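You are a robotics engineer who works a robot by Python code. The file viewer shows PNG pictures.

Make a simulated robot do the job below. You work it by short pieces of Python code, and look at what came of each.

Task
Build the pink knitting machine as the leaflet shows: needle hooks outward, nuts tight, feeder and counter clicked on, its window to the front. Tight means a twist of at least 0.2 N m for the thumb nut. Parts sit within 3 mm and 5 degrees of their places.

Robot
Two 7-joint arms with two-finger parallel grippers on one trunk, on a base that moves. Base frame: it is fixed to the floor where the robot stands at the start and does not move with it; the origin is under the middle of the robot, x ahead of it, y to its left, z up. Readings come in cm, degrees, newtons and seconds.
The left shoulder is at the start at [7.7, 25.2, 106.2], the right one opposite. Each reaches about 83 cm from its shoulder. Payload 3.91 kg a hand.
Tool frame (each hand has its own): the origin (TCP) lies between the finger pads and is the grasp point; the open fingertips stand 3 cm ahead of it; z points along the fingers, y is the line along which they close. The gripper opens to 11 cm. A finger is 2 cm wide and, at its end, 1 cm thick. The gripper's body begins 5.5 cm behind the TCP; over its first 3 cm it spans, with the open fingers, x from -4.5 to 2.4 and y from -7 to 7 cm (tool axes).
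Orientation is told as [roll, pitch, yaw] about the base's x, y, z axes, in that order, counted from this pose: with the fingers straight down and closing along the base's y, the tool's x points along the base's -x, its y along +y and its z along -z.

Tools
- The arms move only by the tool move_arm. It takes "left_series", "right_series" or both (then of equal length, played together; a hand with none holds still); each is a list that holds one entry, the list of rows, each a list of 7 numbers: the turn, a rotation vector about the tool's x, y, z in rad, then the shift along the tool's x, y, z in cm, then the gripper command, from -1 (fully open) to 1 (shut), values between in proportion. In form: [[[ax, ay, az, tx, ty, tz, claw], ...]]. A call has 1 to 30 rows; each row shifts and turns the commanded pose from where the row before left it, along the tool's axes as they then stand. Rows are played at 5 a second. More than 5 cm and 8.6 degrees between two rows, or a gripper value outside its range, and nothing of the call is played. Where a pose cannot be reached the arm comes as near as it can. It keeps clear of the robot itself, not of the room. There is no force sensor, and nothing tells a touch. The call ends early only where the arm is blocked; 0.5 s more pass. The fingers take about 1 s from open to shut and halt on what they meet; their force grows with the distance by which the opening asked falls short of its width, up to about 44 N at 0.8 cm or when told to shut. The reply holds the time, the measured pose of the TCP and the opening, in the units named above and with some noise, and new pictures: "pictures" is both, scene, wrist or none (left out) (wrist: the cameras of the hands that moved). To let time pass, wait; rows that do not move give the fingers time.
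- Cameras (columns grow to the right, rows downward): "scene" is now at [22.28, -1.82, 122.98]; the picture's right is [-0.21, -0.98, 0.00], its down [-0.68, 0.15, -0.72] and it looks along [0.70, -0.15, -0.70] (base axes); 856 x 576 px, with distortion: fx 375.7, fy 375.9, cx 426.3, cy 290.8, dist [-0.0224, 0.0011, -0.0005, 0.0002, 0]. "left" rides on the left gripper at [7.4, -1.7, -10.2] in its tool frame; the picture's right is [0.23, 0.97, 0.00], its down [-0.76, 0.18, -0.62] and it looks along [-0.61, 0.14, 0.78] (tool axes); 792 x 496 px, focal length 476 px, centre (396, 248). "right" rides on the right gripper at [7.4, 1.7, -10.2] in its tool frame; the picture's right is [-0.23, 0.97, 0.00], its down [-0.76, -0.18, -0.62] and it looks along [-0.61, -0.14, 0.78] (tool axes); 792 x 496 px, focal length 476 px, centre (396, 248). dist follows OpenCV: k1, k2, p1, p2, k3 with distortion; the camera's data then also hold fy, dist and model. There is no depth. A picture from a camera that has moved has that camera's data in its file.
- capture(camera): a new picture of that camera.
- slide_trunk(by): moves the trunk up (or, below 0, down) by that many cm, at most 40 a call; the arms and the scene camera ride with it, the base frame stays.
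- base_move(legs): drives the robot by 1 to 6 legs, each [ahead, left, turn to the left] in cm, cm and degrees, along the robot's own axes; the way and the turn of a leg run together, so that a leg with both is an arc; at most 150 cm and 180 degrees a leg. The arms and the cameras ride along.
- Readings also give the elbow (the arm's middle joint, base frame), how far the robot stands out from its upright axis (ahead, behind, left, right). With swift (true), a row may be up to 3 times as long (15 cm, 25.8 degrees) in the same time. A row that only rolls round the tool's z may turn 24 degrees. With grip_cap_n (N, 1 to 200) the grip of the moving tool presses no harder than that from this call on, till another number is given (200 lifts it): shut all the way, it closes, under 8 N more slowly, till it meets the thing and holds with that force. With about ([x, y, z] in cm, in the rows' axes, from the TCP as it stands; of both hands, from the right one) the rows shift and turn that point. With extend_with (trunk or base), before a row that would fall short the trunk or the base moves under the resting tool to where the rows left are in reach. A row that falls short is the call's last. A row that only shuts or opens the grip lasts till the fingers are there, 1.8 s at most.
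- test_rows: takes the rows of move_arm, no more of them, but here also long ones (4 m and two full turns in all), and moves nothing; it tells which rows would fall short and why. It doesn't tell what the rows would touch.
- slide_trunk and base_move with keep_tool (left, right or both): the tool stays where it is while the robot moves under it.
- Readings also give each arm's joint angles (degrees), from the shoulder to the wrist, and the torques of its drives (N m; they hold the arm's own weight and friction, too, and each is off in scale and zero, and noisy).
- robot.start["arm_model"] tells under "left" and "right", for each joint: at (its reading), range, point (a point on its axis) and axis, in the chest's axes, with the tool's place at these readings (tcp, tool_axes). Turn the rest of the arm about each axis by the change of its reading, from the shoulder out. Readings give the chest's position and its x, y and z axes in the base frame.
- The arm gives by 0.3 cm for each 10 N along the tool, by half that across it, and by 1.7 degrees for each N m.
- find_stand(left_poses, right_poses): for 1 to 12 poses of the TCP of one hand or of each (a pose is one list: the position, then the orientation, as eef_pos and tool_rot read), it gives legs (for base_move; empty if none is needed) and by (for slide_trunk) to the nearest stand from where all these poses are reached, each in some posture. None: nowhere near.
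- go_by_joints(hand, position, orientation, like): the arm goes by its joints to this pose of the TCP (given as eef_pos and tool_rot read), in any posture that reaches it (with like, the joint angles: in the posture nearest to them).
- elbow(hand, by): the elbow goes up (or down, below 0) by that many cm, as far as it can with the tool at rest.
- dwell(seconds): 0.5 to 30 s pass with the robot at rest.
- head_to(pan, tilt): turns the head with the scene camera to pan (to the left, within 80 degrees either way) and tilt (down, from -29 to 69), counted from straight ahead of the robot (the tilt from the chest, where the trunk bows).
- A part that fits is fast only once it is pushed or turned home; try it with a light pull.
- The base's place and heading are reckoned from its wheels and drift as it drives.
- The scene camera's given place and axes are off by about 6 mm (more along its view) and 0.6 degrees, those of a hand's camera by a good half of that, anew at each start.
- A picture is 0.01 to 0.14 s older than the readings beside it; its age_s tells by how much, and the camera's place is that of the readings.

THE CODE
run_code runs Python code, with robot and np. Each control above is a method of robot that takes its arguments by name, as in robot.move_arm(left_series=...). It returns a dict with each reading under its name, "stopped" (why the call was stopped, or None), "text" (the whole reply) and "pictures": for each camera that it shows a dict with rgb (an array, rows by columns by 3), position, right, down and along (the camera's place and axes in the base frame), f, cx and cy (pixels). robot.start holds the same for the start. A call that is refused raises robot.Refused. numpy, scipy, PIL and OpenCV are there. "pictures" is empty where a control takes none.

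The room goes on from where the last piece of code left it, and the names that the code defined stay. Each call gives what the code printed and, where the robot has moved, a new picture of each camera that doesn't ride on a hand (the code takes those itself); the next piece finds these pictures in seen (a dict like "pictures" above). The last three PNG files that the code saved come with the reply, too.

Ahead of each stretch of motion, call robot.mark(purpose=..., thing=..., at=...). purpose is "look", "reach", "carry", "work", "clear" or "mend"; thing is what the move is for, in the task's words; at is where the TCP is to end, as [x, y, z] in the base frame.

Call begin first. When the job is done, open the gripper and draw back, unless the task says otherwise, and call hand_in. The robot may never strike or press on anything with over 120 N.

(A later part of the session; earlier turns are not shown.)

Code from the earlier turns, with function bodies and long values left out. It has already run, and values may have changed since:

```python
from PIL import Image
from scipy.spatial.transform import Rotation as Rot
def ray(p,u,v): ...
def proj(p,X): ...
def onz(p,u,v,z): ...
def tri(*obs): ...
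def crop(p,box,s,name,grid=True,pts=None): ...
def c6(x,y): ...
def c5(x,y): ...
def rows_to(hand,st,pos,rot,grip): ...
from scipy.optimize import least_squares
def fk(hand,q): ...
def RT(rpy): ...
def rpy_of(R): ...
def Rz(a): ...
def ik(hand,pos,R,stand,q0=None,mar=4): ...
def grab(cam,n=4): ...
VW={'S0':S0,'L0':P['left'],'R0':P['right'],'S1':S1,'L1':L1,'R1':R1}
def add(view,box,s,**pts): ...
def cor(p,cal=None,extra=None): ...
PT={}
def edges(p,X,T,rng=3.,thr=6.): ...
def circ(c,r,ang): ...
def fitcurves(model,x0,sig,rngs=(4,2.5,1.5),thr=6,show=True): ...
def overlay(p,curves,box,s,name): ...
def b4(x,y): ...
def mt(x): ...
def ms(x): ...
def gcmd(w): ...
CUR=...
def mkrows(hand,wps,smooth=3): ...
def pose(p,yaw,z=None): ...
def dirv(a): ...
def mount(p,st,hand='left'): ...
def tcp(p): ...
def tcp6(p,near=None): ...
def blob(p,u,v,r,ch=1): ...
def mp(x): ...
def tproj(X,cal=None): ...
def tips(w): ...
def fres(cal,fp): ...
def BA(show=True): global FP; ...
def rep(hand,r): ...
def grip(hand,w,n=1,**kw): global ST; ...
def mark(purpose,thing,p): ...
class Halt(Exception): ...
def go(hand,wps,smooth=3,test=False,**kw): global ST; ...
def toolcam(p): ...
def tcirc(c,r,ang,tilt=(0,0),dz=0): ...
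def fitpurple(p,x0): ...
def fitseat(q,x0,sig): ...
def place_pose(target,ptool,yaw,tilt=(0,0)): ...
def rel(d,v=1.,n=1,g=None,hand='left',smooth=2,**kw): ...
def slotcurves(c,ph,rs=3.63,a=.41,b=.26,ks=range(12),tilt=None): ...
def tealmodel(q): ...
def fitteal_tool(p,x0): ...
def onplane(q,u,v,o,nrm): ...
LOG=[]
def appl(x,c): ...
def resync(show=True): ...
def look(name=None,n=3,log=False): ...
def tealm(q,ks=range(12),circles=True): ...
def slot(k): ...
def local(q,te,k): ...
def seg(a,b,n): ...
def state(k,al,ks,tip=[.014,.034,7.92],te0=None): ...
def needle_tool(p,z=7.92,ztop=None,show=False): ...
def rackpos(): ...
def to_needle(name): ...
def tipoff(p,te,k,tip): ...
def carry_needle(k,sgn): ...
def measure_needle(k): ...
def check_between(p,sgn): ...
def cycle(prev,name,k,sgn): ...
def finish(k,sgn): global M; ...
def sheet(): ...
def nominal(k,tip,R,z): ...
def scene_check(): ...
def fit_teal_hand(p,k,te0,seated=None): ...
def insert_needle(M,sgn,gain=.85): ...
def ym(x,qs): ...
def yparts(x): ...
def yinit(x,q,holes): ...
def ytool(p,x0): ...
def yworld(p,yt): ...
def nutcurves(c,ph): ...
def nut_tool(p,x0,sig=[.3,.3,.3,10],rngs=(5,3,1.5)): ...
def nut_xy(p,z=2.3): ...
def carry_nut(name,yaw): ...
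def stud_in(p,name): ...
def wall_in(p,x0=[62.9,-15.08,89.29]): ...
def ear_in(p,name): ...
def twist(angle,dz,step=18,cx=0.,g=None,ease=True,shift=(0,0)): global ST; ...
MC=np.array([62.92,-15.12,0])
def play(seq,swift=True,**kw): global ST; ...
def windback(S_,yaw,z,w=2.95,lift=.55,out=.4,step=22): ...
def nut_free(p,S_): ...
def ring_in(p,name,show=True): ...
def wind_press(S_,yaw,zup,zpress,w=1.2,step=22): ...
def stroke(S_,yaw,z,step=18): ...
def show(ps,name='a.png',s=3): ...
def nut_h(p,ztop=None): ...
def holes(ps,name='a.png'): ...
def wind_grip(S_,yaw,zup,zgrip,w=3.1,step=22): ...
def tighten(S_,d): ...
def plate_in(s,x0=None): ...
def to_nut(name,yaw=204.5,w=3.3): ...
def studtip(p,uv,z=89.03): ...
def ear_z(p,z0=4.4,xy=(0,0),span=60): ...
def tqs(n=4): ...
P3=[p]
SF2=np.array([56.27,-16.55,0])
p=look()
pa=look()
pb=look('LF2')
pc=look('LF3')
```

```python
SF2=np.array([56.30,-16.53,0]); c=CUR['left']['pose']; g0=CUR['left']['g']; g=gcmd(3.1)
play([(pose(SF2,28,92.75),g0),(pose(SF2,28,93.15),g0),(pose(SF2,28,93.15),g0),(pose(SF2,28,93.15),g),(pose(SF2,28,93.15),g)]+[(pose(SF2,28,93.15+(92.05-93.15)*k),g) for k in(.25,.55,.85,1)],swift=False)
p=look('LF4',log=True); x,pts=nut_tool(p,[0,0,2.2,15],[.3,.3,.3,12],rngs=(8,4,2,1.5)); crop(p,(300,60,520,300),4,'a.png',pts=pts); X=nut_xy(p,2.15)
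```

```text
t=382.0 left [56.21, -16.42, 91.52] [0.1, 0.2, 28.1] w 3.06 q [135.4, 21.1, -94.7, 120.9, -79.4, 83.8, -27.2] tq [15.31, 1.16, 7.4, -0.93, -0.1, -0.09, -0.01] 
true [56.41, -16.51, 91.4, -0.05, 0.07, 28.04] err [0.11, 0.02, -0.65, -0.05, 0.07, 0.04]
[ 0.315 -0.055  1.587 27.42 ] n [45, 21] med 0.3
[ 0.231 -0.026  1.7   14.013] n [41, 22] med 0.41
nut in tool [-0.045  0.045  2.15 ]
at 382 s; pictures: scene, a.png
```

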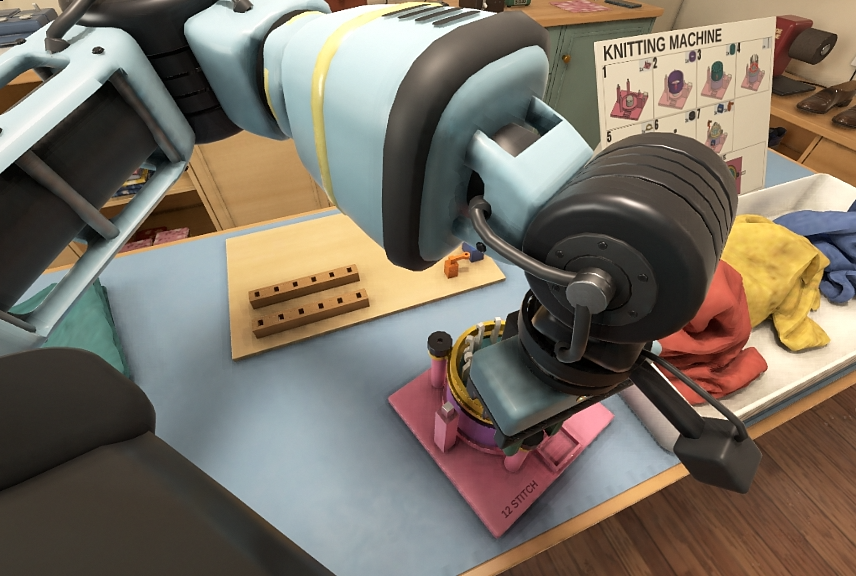

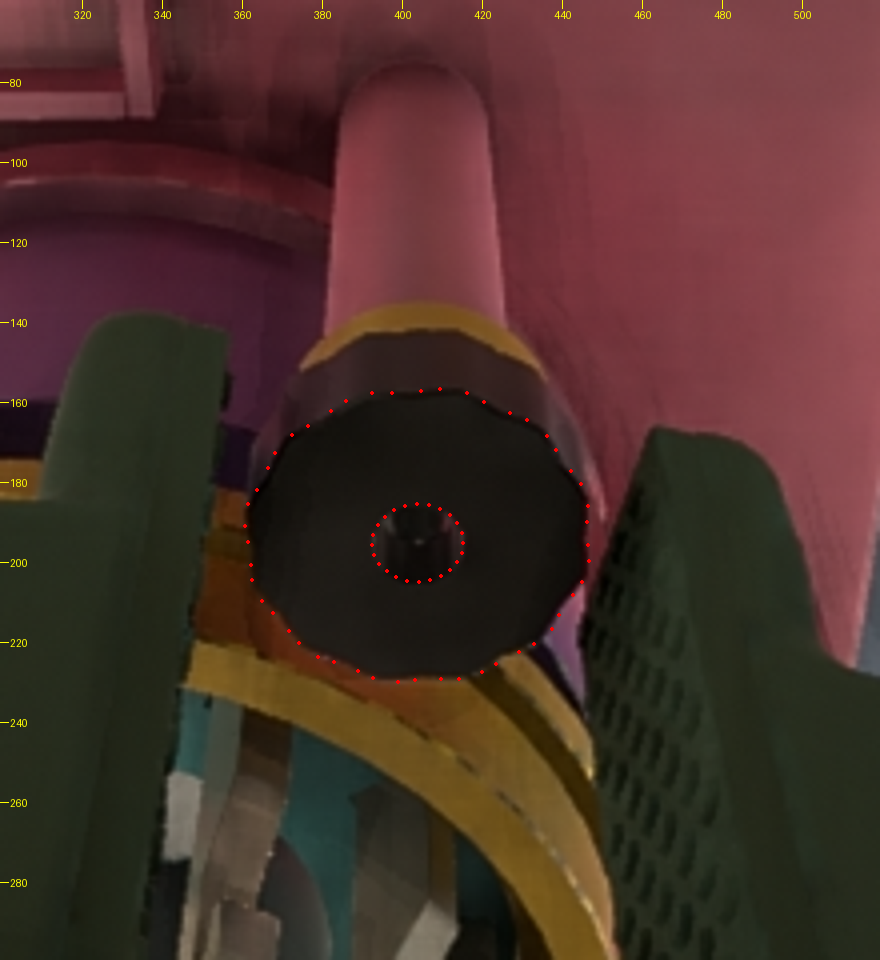

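```python
rel(RT(CUR['left']['pose'][3:])@[.09,0,-.1],v=1,smooth=1)
r=grip('left',0,grip_cap_n=38)
for k in range(3):
    tq,p=tighten(SF2,11); x,pts=nut_tool(p,[0.1,0,1.8,-3],[.3,.3,.3,12],rngs=(8,4,2,1.5))
    if tq<-.33 and k>0: break
VW['LF5']=p
crop(p,(300,60,520,300),4,'a.png',pts=pts)
```

```text
t=382.8 left [56.26, -16.53, 91.68] [0.1, 0.2, 28.1] w 3.06 q [135.4, 20.9, -94.5, 120.9, -79.3, 83.8, -27.0] tq [15.38, 1.16, 7.44, -0.63, -0.06, -0.1, -0.02] 
t=383.6 left [56.25, -16.52, 91.67] [0.1, 0.2, 28.1] w 2.45 q [135.4, 20.9, -94.5, 120.9, -79.3, 83.8, -27.0] tq [15.92, 0.63, 7.64, -1.04, -0.02, -0.02, -0.04] 
t=384.7 left [56.25, -16.5, 91.67] [0.1, 0.2, 17.4] w 2.45 q [134.5, 21.0, -93.7, 121.0, -79.7, 84.7, -37.5] tq [15.33, 0.73, 7.56, -0.41, 0.29, 0.48, -0.22] 
   j7 -0.22 yaw lag 0.44
[ 0.108 -0.043  1.758 -1.852] n [45, 22] med 0.37
t=385.8 left [56.25, -16.5, 91.67] [0.1, 0.1, 6.5] w 2.45 q [133.7, 21.0, -92.9, 120.9, -80.1, 85.6, -48.3] tq [16.07, 1.04, 7.45, -1.25, -0.57, 0.62, -0.26] 
   j7 -0.26 yaw lag 0.51
[ 0.131 -0.046  1.724 -1.529] n [42, 21] med 0.22
t=387.1 left [56.26, -16.51, 91.51] [-0.1, 0.1, -5.0] w 2.41 q [134.3, 21.2, -93.5, 120.9, -79.8, 84.9, -60.1] tq [15.82, 0.74, 7.24, 0.09, 0.33, 0.31, -0.07] 
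   j7 -0.07 yaw lag 0.06
[ 0.274 -0.052  1.705 -9.743] n [41, 23] med 0.3
at 387 s; pictures: scene, a.png
```

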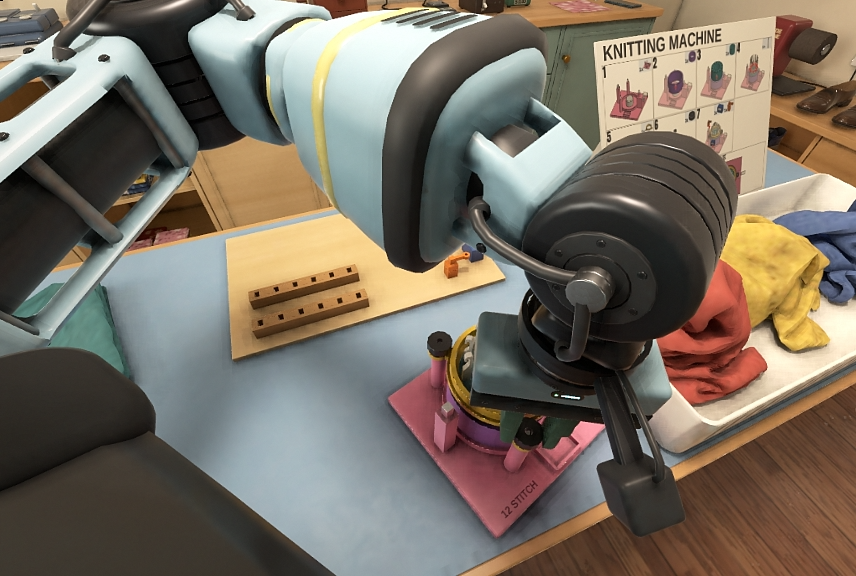

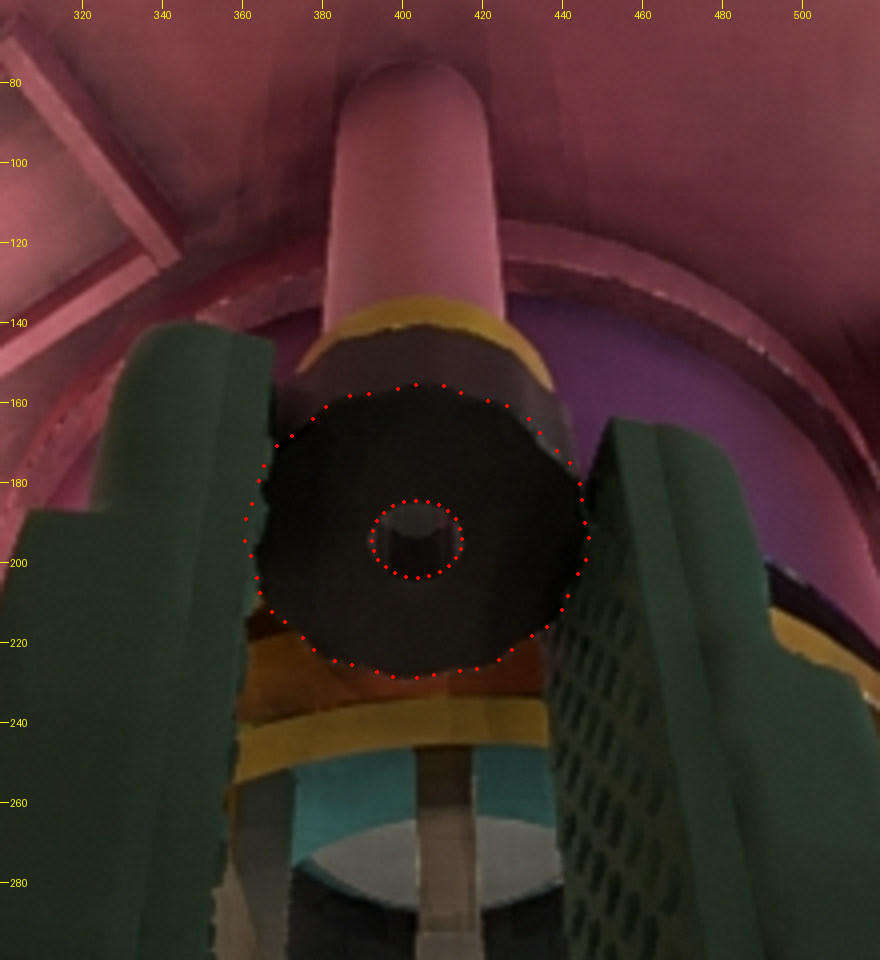

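```python
c=CUR['left']['pose']; g=gcmd(3.1); c2=c.copy(); c2[:3]+=RT(c[3:])@[.06,0,0]
play([(c,g),(c,g),(pose(c2,4,c[2]),g),(pose(c2,15,c[2]),g),(pose(c2,21,c[2]),g)])
r=grip('left',0,grip_cap_n=40)
p=grab('left',2); x,pts=nut_tool(p,[0.1,0,1.8,15],[.3,.3,.3,12],rngs=(8,4,2,1.5))
for k in range(2):
    tq,p=tighten(SF2,12); x,pts=nut_tool(p,[0.1,0,1.8,15],[.3,.3,.3,12],rngs=(8,4,2,1.5))
    if tq<-.35: break
crop(p,(300,60,520,300),4,'a.png',pts=pts)
```

```text
t=389.1 left [56.16, -16.55, 91.64] [-0.1, 0.1, 20.7] w 3.1 q [135.2, 21.0, -94.2, 121.0, -79.4, 84.1, -34.1] tq [16.23, 0.72, 7.65, -1.04, 0.01, -0.05, -0.01] 
t=389.6 left [56.17, -16.58, 91.65] [-0.1, 0.1, 20.8] w 2.41 q [135.2, 21.0, -94.2, 121.0, -79.5, 84.1, -34.1] tq [15.38, 0.91, 7.44, -0.51, 0.1, 0.06, -0.05] 
[ 0.134 -0.035  1.79  15.529] n [40, 22] med 0.26
t=390.9 left [56.17, -16.57, 91.65] [-0.1, 0.2, 9.5] w 2.41 q [134.2, 21.1, -93.3, 121.0, -79.9, 85.0, -45.4] tq [15.35, -0.05, 7.53, -0.77, 0.03, 0.24, -0.31] 
   j7 -0.31 yaw lag 0.51
[ 0.161 -0.048  1.746 15.43 ] n [41, 22] med 0.28
t=392.3 left [56.17, -16.57, 91.65] [-0.2, 0.2, -2.4] w 2.41 q [133.2, 21.2, -92.4, 121.0, -80.3, 85.9, -57.2] tq [15.31, 0.56, 7.83, -0.57, -0.06, -0.01, -0.35] 
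   j7 -0.35 yaw lag 0.57
[ 0.162 -0.048  1.747 15.517] n [37, 21] med 0.24
at 392 s; pictures: scene, a.png
```

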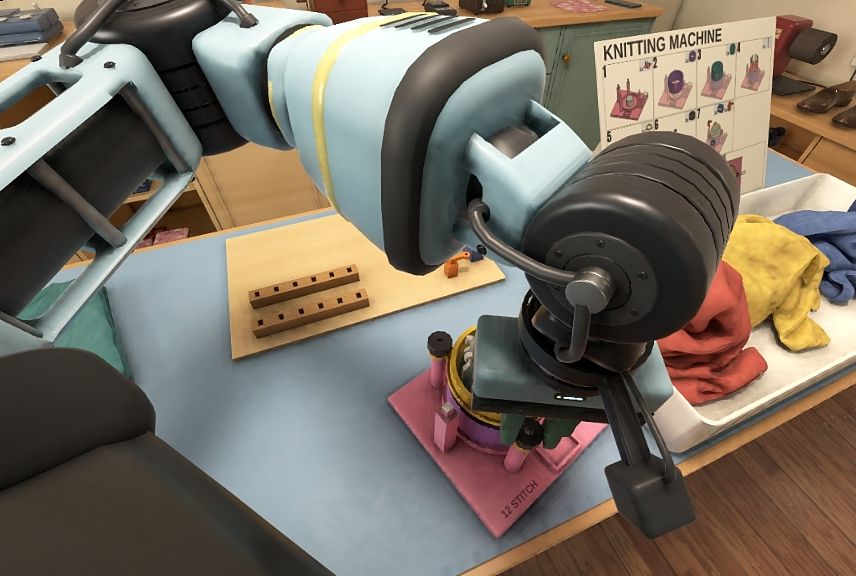

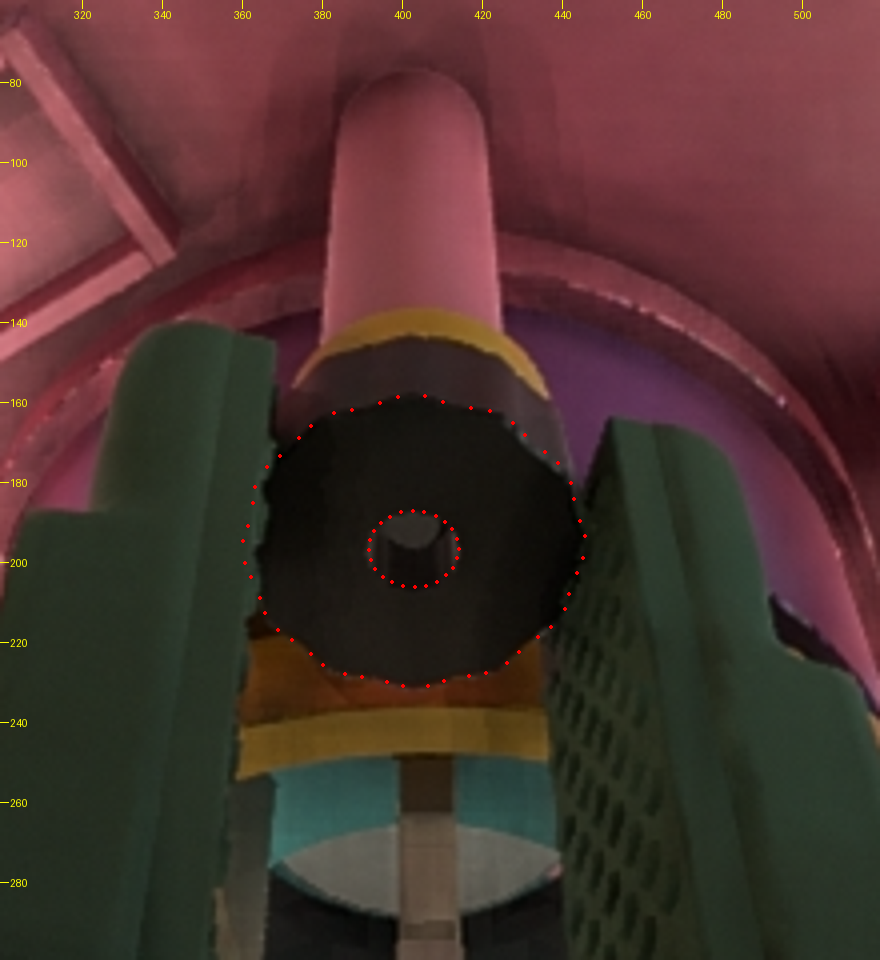

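```python
p=look('LF6'); print(list(VW.keys()))
def bright(p,g=.7,k=1.1):
    q=dict(p); q['rgb']=np.clip((p['rgb']/255.)**g*255*k,0,255).astype(np.uint8); return q
crop(bright(VW['LF6']),(170,30,370,200),6,'a.png')
crop(bright(VW['LF2']),(220,0,420,120),6,'b.png')
sp=grab('scene',4); VW['S9']=sp
crop(sp,(590,30,780,240),6,'c.png')
```

```text
true [56.25, -16.57, 91.42, -0.16, 0.12, -2.43] err [0.09, -0.01, -0.73, -0.16, 0.12, 0.57]
['S0', 'L0', 'R0', 'S1', 'L1', 'R1', 'L2', 'L5', 'L8', 'S4', 'L9', 'S5', 'L11', 'L14', 'S7', 'L16', 'S9', 'L4', 'S8', 'L19', 'S10', 'Sa', 'Ly', 'Sb', 'Ly3', 'Ly4', 'Ly5', 'Ln', 'Sd', 'cur', 'Lnb', 'Lnc', 'LsF', 'LF1', 'LF2', 'LF3', 'LF4', 'LF5', 'LF6']
at 392 s; pictures: a.png, b.png, c.png
```

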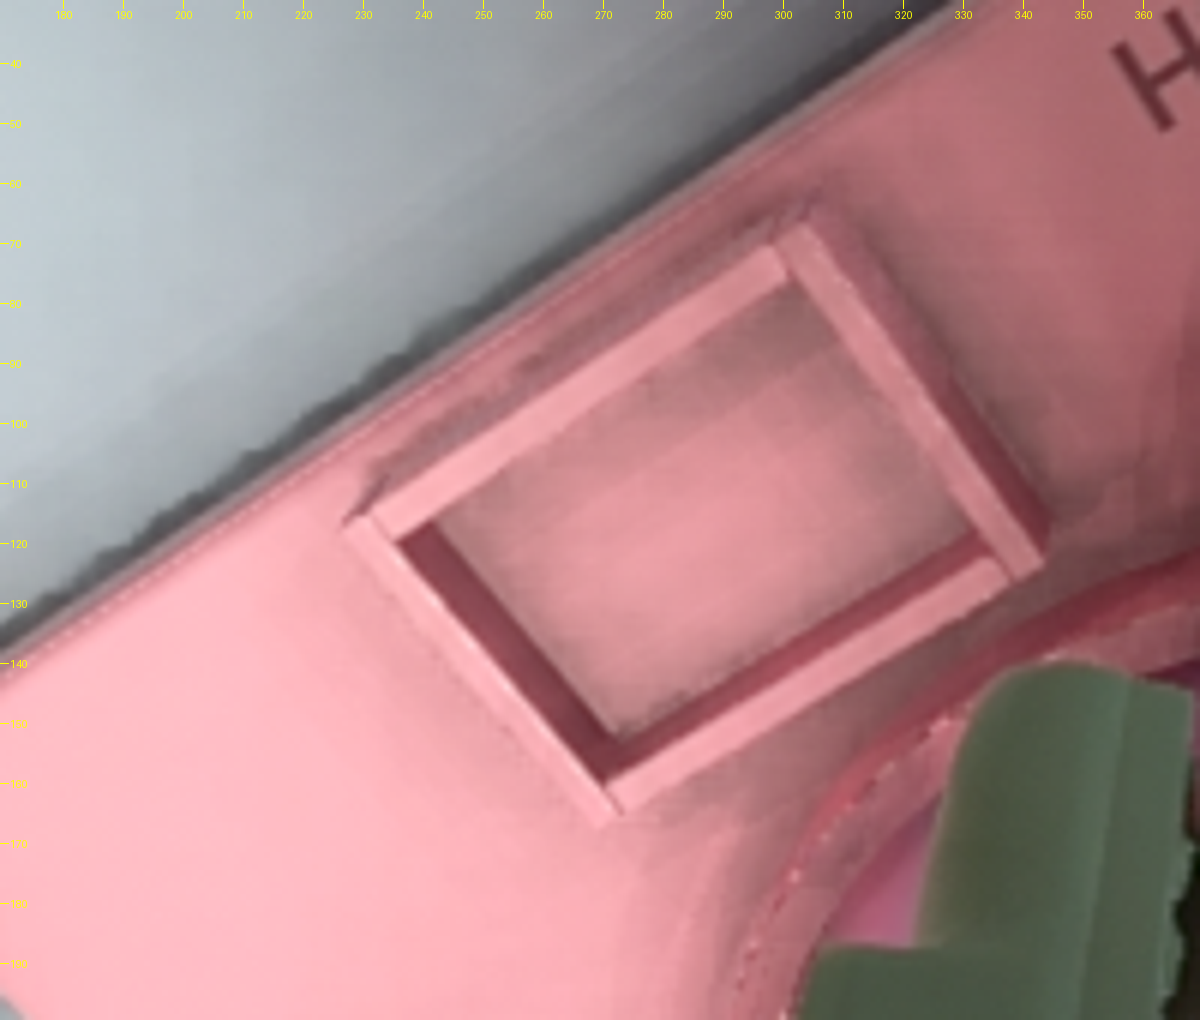

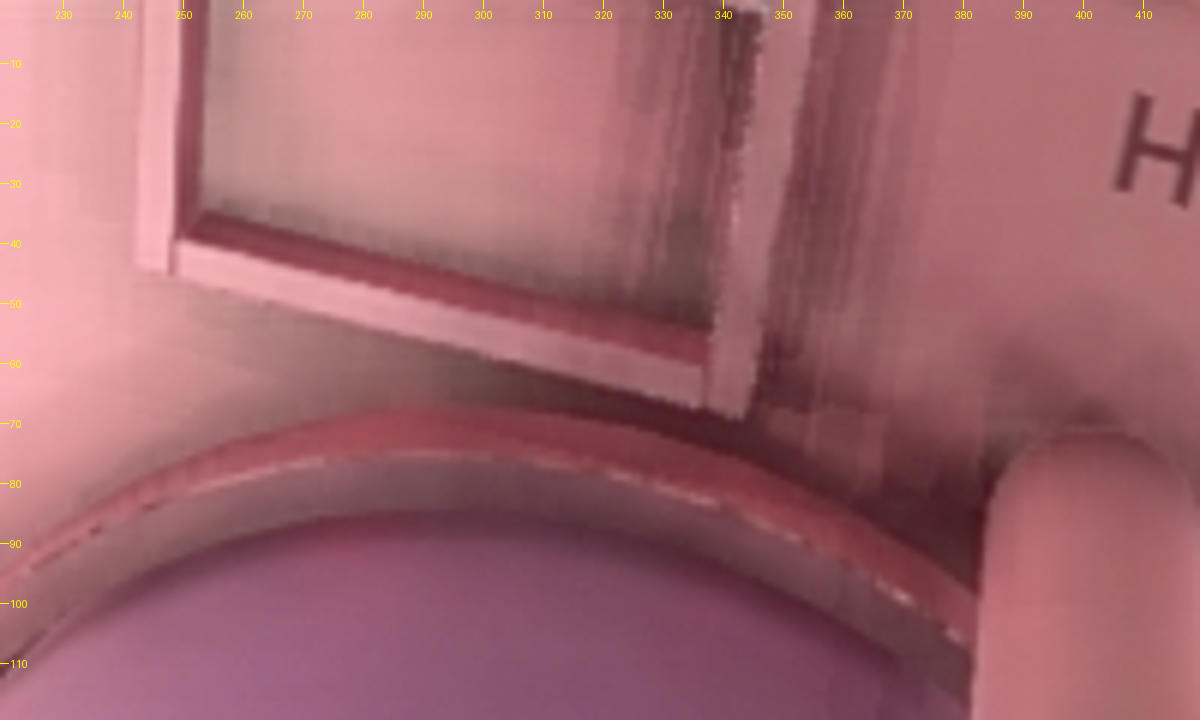

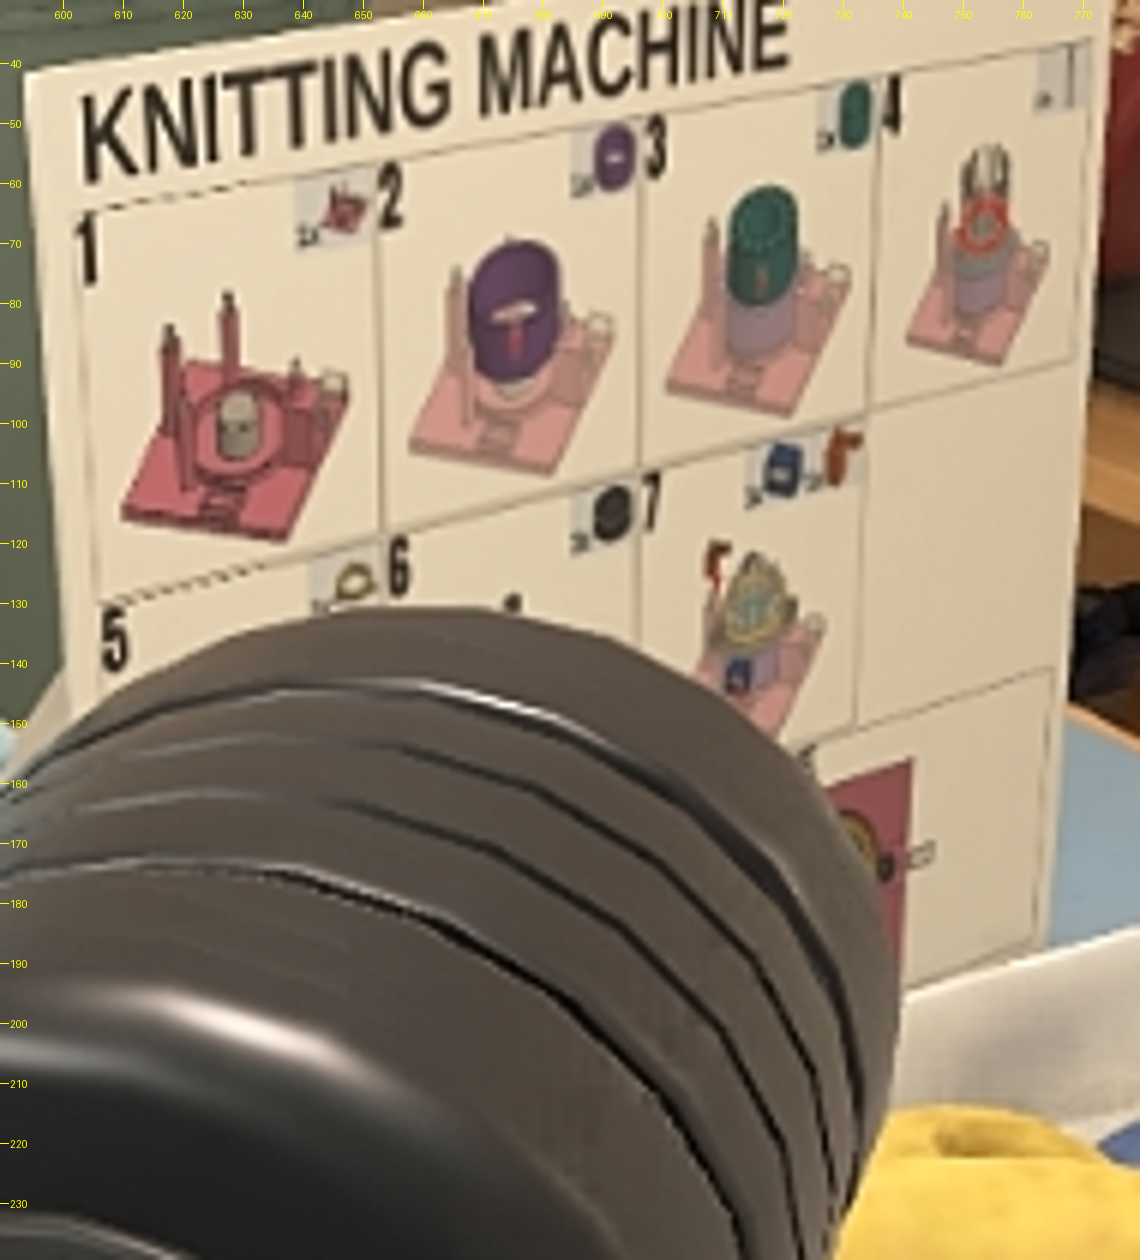

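```python
q6=cor(VW['LF6']); q2=cor(VW['LF2'])
MX=dirv(-47.6); MY=dirv(42.4); M3=np.r_[MC[:2],0]
mm=lambda P:np.array([(P-M3)@MX,(P-M3)@MY,P[2]])
print(mm(onz(q6,272.5,152.3,81.1)),mm(onz(q2,253.3,34.7,81.1)))
for z in(81.6,81.8,82.0):
    print(z,[mm(onz(q6,*uv,z))[:2].round(2).tolist() for uv in[(235.3,119.7),(301,75.3),(333.7,121.7),(270.2,160.3)]],[mm(onz(q2,*uv,z))[:2].round(2).tolist() for uv in[(337.2,60.3),(249.2,39.3)]])
print('post',mm(PT['studF']))
for n in('Ln','Ly','Lnb'):
    q=cor(VW[n]); print(n,tcp6(VW[n]).round(1),proj(q,np.array([[87.9,-13.3,83.5],[83.7,-9.3,83]])).round(0).tolist())
Image.fromarray(VW['Ln']['rgb']).save('a.png'); Image.fromarray(VW['Ly']['rgb']).save('b.png'); crop(bright(VW['Lnb']),(560,210,792,400),5,'c.png')
```

```text
[ 3.26498081 -6.69556528 81.1       ] [ 3.13810721 -6.63030707 81.1       ]
81.6 [[3.36, -8.9], [-0.32, -8.92], [-0.28, -6.58], [3.37, -6.58]] [[-0.49, -6.56], [3.18, -6.57]]
81.8 [[3.25, -8.93], [-0.39, -8.95], [-0.35, -6.64], [3.26, -6.64]] [[-0.5, -6.63], [3.14, -6.63]]
82.0 [[3.15, -8.97], [-0.46, -8.99], [-0.42, -6.69], [3.15, -6.7]] [[-0.51, -6.69], [3.09, -6.7]]
post [-3.38637448 -5.89229005 89.06427728]
Ln [ 8.080e+01 -5.700e+00  8.800e+01  1.000e-01 -1.000e-01 -1.545e+02] [[721.0, 135.0], [536.0, 149.0]]
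Ly [ 9.560e+01 -4.700e+00  8.740e+01 -1.000e-01 -1.000e-01  1.152e+02] [[783.0, 110.0], [719.0, 250.0]]
Lnb [ 8.310e+01 -1.000e-01  8.460e+01 -1.000e-01 -3.000e-01 -1.557e+02] [[804.0, 321.0], [619.0, 327.0]]
at 392 s; pictures: a.png, b.png, c.png
```

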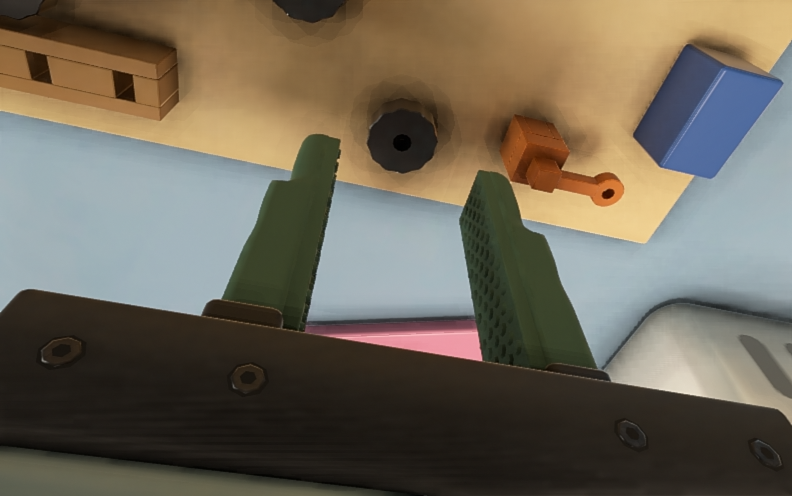

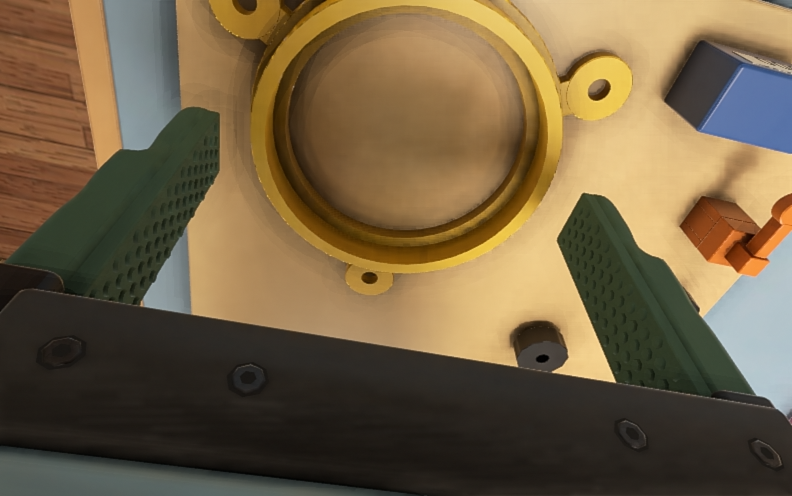

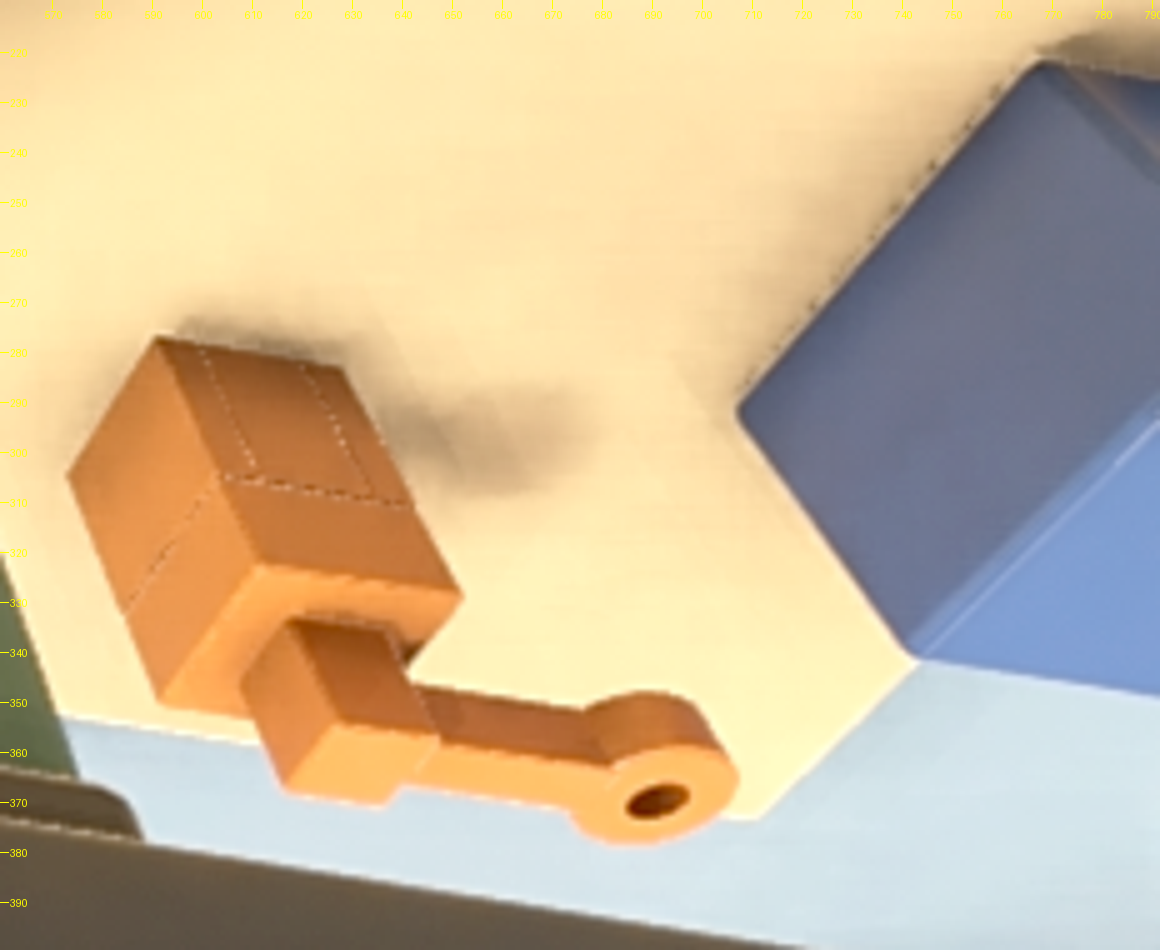

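```python
crop(bright(VW['Ln']),(620,25,792,195),6,'a.png'); crop(bright(VW['Ln']),(490,100,640,220),8,'b.png'); crop(bright(VW['Ly']),(650,25,792,290),5,'c.png')
```

```text
at 392 s; pictures: a.png, b.png, c.png
```

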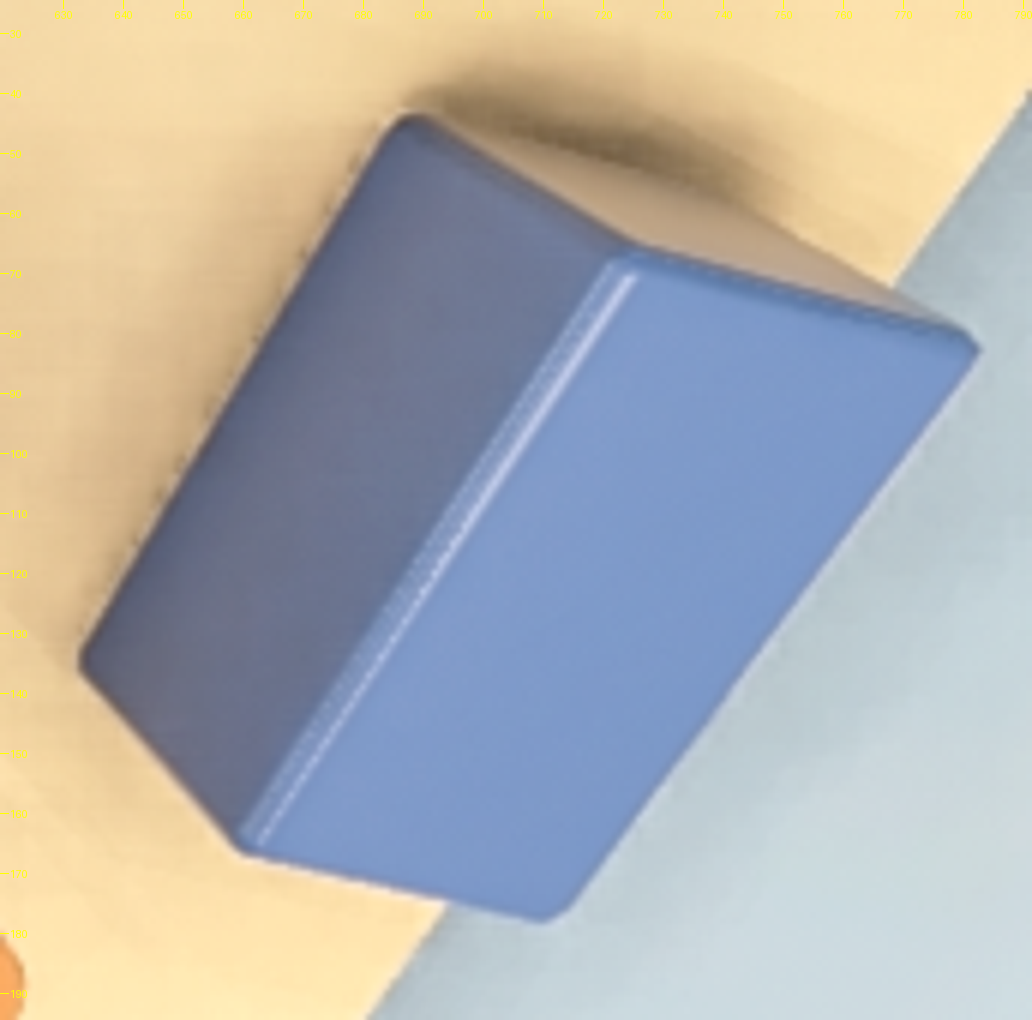

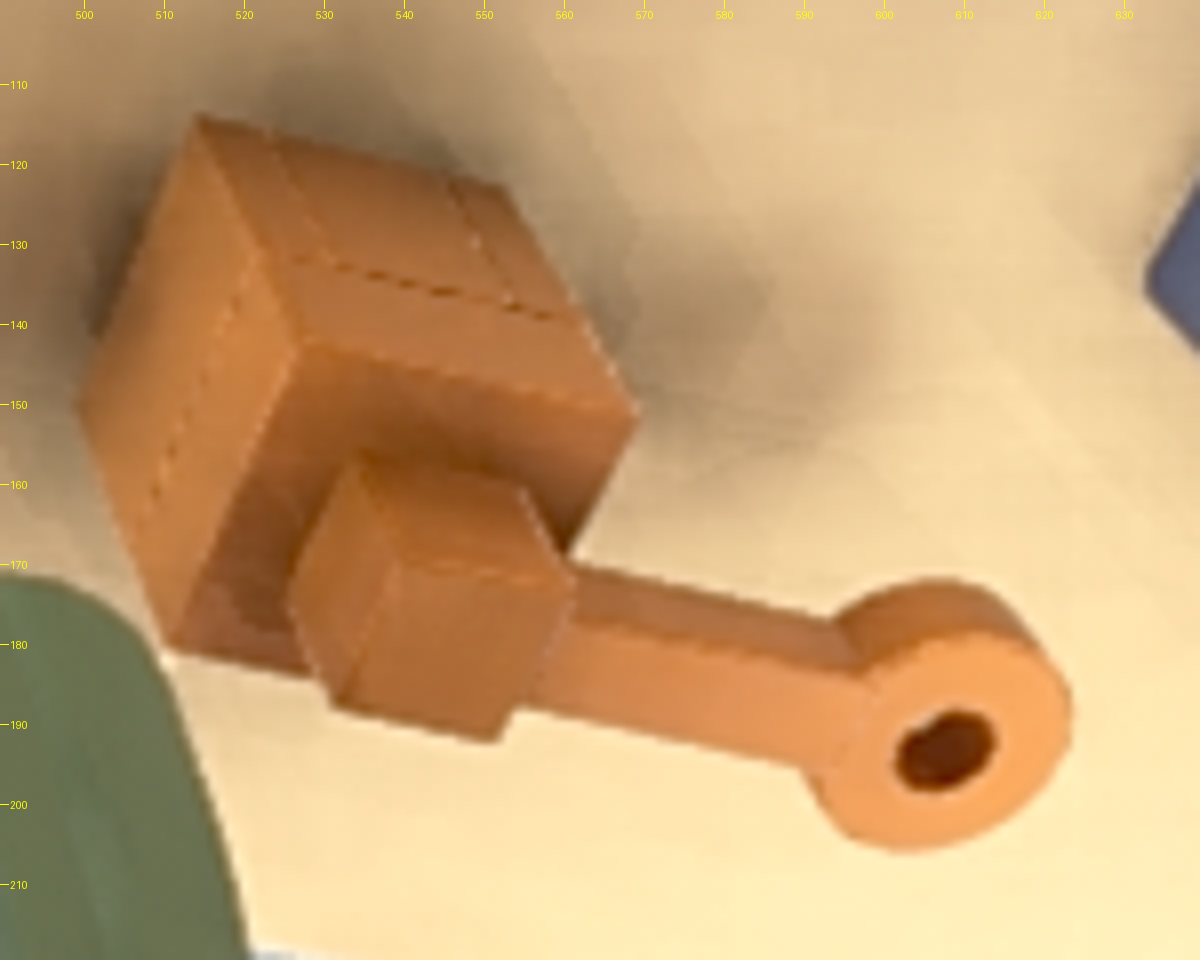

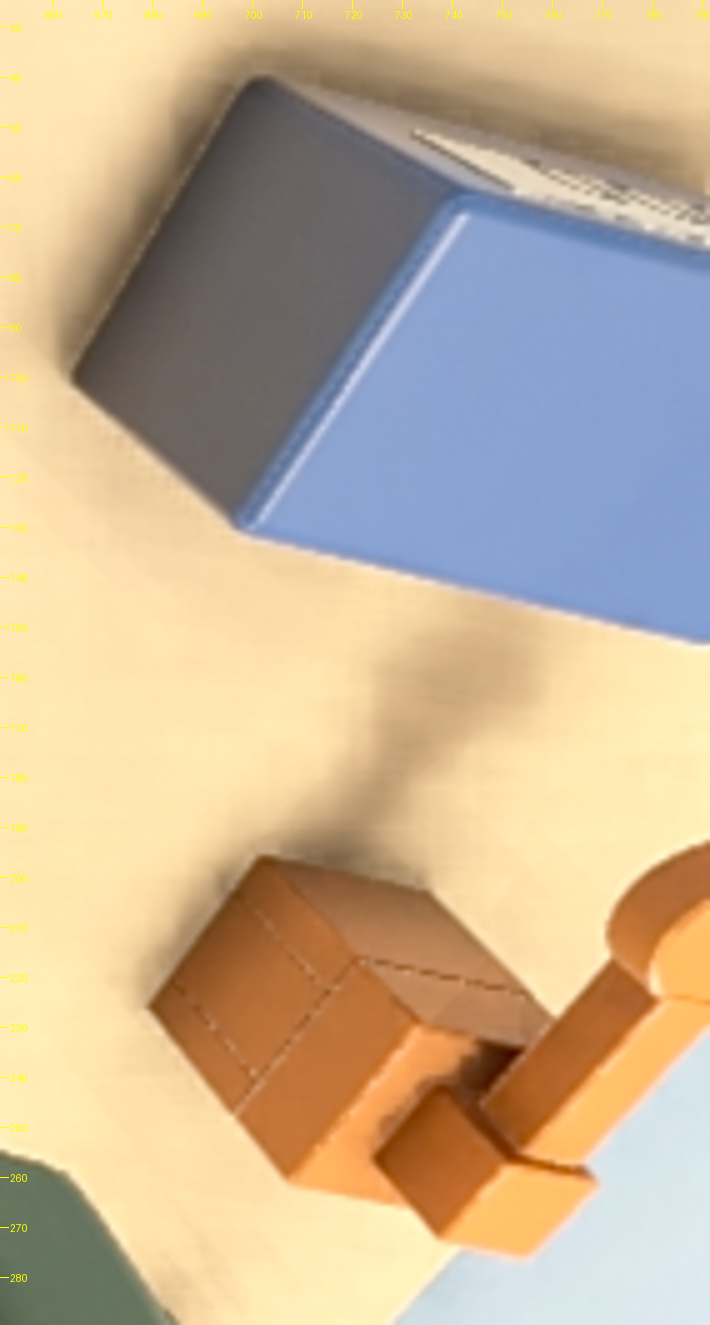

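```python
KO={'Ln':[((1,1,0),(687,41.5)),((-1,1,0),(631.5,135)),((-1,1,1),(659,167)),((1,1,1),(722,65)),((1,-1,1),(784,81.5)),((-1,-1,1),(712,179.5))],
    'Ly':[((1,-1,0),(700.5,38.5)),((1,1,0),(662.8,100.5)),((1,1,1),(697,131.2)),((1,-1,1),(741,62.5))],
    'Lnb':[((1,1,0),(767,220.5)),((-1,1,0),(706,292)),((-1,1,1),(742.5,342))]}
def bx(c,yaw,L,W,H,s): return np.array(c)+dirv(yaw)*L/2*s[0]+dirv(yaw+90)*W/2*s[1]+[0,0,H*s[2]]
FO={'Ln':[((1,1,0),(514,113.5)),((1,-1,0),(552.3,122.7)),((-1,1,0),(499,150.5)),((1,1,1),(528,142)),((1,-1,1),(569.3,151)),((-1,1,1),(510.7,180.5)),((1,1,2),(539.5,169.5)),((1,-1,2),(561.3,172)),((-1,-1,2),(551.7,192.3)),((-1,1,2),(531,188)),((0,0,3),(607.5,193.3))],
'Lnb':[((1,1,0),(590.8,276.8)),((1,-1,0),(627.8,283)),((-1,1,0),(572.8,304.8)),((1,1,1),(611,322.5)),((1,-1,1),(652,328.8)),((-1,1,1),(591.8,349.8)),((1,1,2),(627.5,354)),((1,-1,2),(647.3,357.3)),((-1,-1,2),(636.8,370.3)),((-1,1,2),(616.5,367.8)),((0,0,3),(691,369.6))],
'Ly':[((1,-1,0),(701.5,195.5)),((-1,-1,0),(734.7,202.7)),((1,1,0),(679,225.8)),((1,-1,1),(733,229.3)),((1,1,1),(707,260.8)),((1,-1,2),(750.7,256.3)),((-1,-1,2),(769,261)),((-1,1,2),(754.7,275.8)),((1,1,2),(737,272))]}
def fpt(x,z0,s):
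    c=[x[0],x[1],z0]
    if s[2]<2: return bx(c,x[2],x[3],x[3],x[4],s)
    if s[2]==2: return bx(c,x[2],x[5],x[5],x[6],(s[0],s[1],1))
    return np.array(c)+dirv(x[2]-90)*x[7]+[0,0,x[8]]
def res(x):
    r=[]; k=x[:6]; f=x[6:15]; z0=x[15]
    for i,n in enumerate(['Ln','Ly','Lnb']):
        q=cor(VW[n]); d=x[16+3*i:19+3*i]; r+=list(d/.08*.5)
        for s,uv in KO[n]: r+=list(proj(q,bx([k[0],k[1],z0],*k[2:],s)+d)[0]-uv)
        for s,uv in FO[n]: r+=list(proj(q,fpt(f,z0,s)+d)[0]-uv)
    return np.array(r+[(z0-80.83)/.05*.5])
s=least_squares(res,[87.9,-13.3,25.5,3.5,2.2,2.6,83.7,-9.3,25.5,1.5,1.8,.7,3,2.5,3,80.83]+[0]*9)
print('counter',s.x[:6].round(3)); print('feeder',s.x[6:15].round(3)); print(s.x[15:].round(3),np.abs(s.fun).max(),s.fun.std())
KX=s.x[:6].copy(); FX=s.x[6:15].copy()
sp=VW['Sd']; 
q=cor(VW['S9']); pts=np.vstack([proj(q,bx([KX[0],KX[1],80.83],*KX[2:],(a,b,c))) for a in(1,-1) for b in(1,-1) for c in(0,1)]+[proj(q,bx([FX[0],FX[1],80.83],FX[2],FX[3],FX[3],FX[4],(a,b,c))) for a in(1,-1) for b in(1,-1) for c in(0,1)])
crop(VW['S9'],(430,225,510,290),12,'a.png',pts=pts)
print(mm(PT['sq']))
```

```text
counter [ 88.041 -13.085  26.067   3.527   2.119   2.469]
feeder [83.378 -9.75  25.949  1.54   2.322  0.749  3.319  2.268  3.258]
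[ 8.0832e+01 -3.6000e-02 -7.0000e-02 -5.9000e-02 -2.8000e-02 -2.0000e-03
 -1.2000e-02  6.4000e-02  7.2000e-02  7.8000e-02] 1.6784976316225766 0.5033921659142121
[-7.38735907e+00  2.74750640e-03  8.95674487e+01]
at 392 s; pictures: a.png
```

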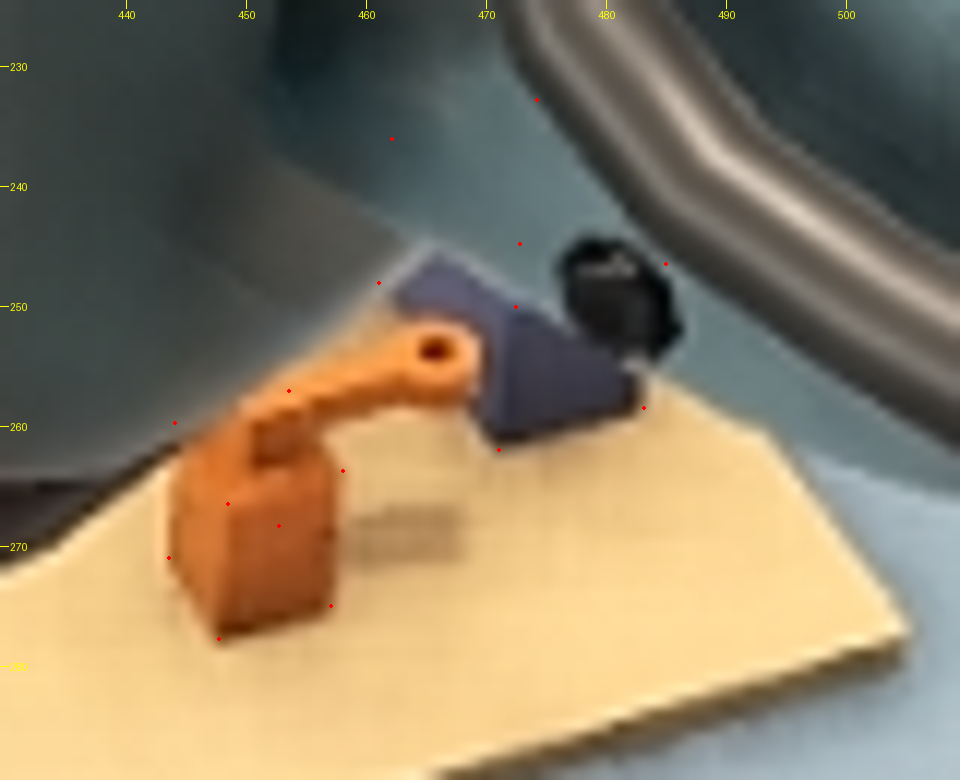

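```python
print({k:v.round(1).tolist() for k,v in PT.items() if not k.startswith(('n','h'))})
sp=VW['Sd']; q=cor(sp)
def polyline(P,n=12): return np.vstack([np.linspace(a,b,n) for a,b in zip(P[:-1],P[1:])])
cam=np.array([92.6,-22.4,80.4])
pts=proj(q,np.vstack([polyline([cam,cam+[0,0,10.5]],11),polyline([[83.6,-20,80.4],[96.2,-13.9,80.4]],10)]))
crop(sp,(420,120,760,380),3,'a.png',pts=pts)
for uv in[(540,303),(536,202),(590,245),(604,243)]: print(uv,onz(q,*uv,80.4).round(1))
```

```text
{'cBL': [62.7, -3.0, 80.9], 'cBR': [75.0, -16.7, 81.1], 'cFL': [49.7, -14.7, 81.1], 'cFR': [62.2, -28.4, 80.9], 'earL': [92.5, 1.5, 81.4], 'earR': [91.6, -10.2, 81.3], 'eye': [84.5, -11.8, 83.9], 'gBL': [68.2, -18.5, 85.9], 'gBR': [70.5, -20.9, 85.9], 'gFL': [65.8, -20.7, 85.9], 'gFR': [67.9, -23.1, 86.0], 'kFL': [89.3, -11.4, 83.0], 'kFR': [90.2, -13.2, 83.1], 'kNL': [85.8, -12.8, 83.5], 'kNR': [87.0, -14.7, 83.0], 's0': [87.3, 6.7, 87.1], 's1': [86.9, 8.6, 87.1], 's2': [87.5, 10.4, 87.1], 's3': [89.0, 11.6, 87.1], 's4': [90.9, 12.0, 87.1], 's5': [92.8, 11.4, 87.0], 's6': [93.8, 9.8, 87.2], 'sq': [57.9, -9.7, 89.6], 'sqfoot': [57.0, -9.6, 81.3], 'studB': [65.0, -8.7, 89.0], 'studF': [56.3, -16.6, 89.1], 'studR': [67.5, -20.1, 89.0], 'tBR': [106.4, -7.3, 80.3], 'tFL': [66.6, 17.2, 80.7], 'tFR': [83.5, -18.0, 80.3], 'f3': [79.2, 9.8, 88.9], 'f4': [80.3, 7.4, 88.9], 'f5': [81.4, 5.0, 88.9], 'f5b': [81.2, 5.0, 82.7], 's10': [90.4, 4.6, 87.0], 's11': [88.5, 5.3, 87.1], 's8': [93.7, 6.2, 87.1], 's9': [92.2, 4.9, 87.1], 'f0': [76.5, 17.2, 88.3], 'f1': [77.0, 14.4, 88.9], 'f2': [78.2, 12.1, 88.9], 'earB': [102.2, -5.2, 81.4]}
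(540, 303) [ 79.  -22.7  80.4]
(536, 202) [104.3 -25.5  80.4]
(590, 245) [ 92.5 -32.9  80.4]
(604, 243) [ 93.1 -35.4  80.4]
at 392 s; pictures: a.png
```

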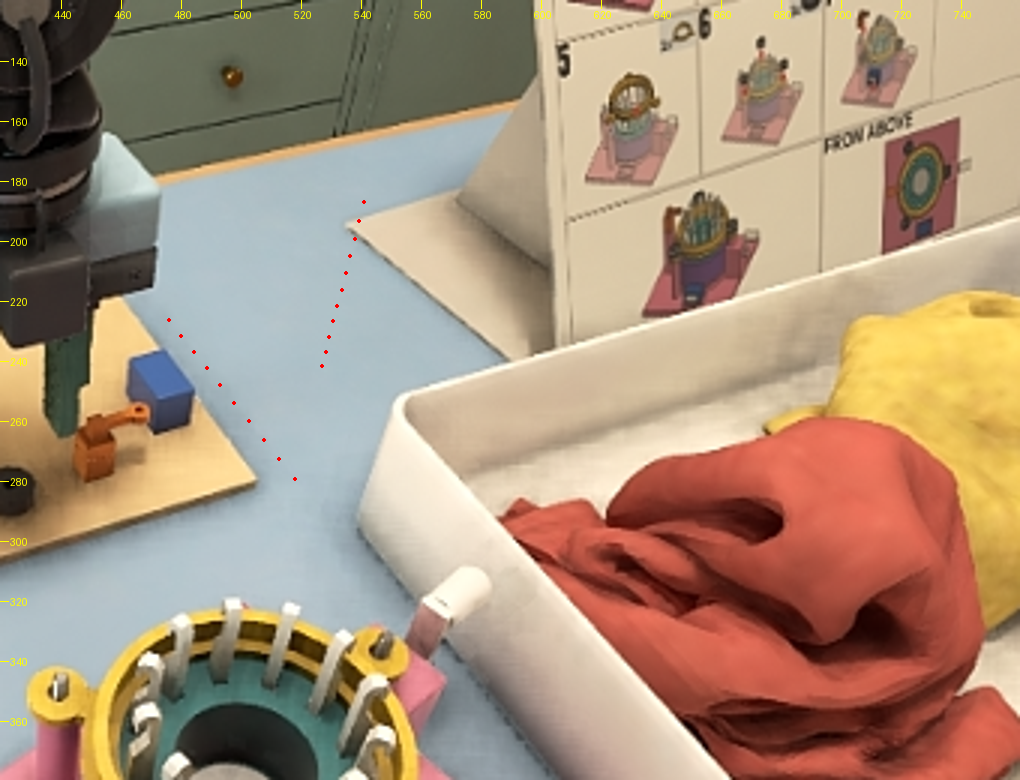

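```python
CUR['left']['pose']=CUR['left']['pose']+[.08,0,-.66,0,0,0]; LOG.clear()
def tilted(c,ztop,yaw,pitch=-15,ov=1.15,fw=.15):
    R=RT([0,pitch,yaw]); tip=np.array([c[0],c[1],ztop-ov])+dirv(yaw)*fw
    return np.r_[tip-R[:,2]*2.89,0,pitch,yaw]
SOCK=M3+MX*1.38+MY*-7.78; print(SOCK)
GK=tilted(KX[:2],80.83+2.47,116.0); PK=tilted(SOCK,81.1+2.47,42.4); print(GK,PK,RT(GK[3:]).round(2))
def up(p,dz): return p+[0,0,dz,0,0,0]
def long_test(ps):
    a=CUR['left']['pose']; rows=[]
    for b in ps:
        Ra,Rb=RT(a[3:6]),RT(b[3:6]); rows.append([float(v) for v in(*Rot.from_matrix(Ra.T@Rb).as_rotvec(),*(Ra.T@(b[:3]-a[:3])),0)]); a=b
    print(robot.test_rows(left_series=[rows])['text'])
c=CUR['left']['pose']
long_test([up(c,5),up(GK,10),GK,up(GK,10),up(PK,12),PK])
```

```text
[ 58.10535474 -21.38514095   0.        ]
[ 88.30272236 -13.62254776  84.94152564   0.         -15.
 116.        ] [ 57.66376802 -21.78836503  85.21152564   0.         -15.
  42.4       ] [[ 0.42 -0.9  -0.11]
 [-0.87 -0.44  0.23]
 [-0.26  0.   -0.97]]
every row is in reach
at 392 s; pictures: scene
```

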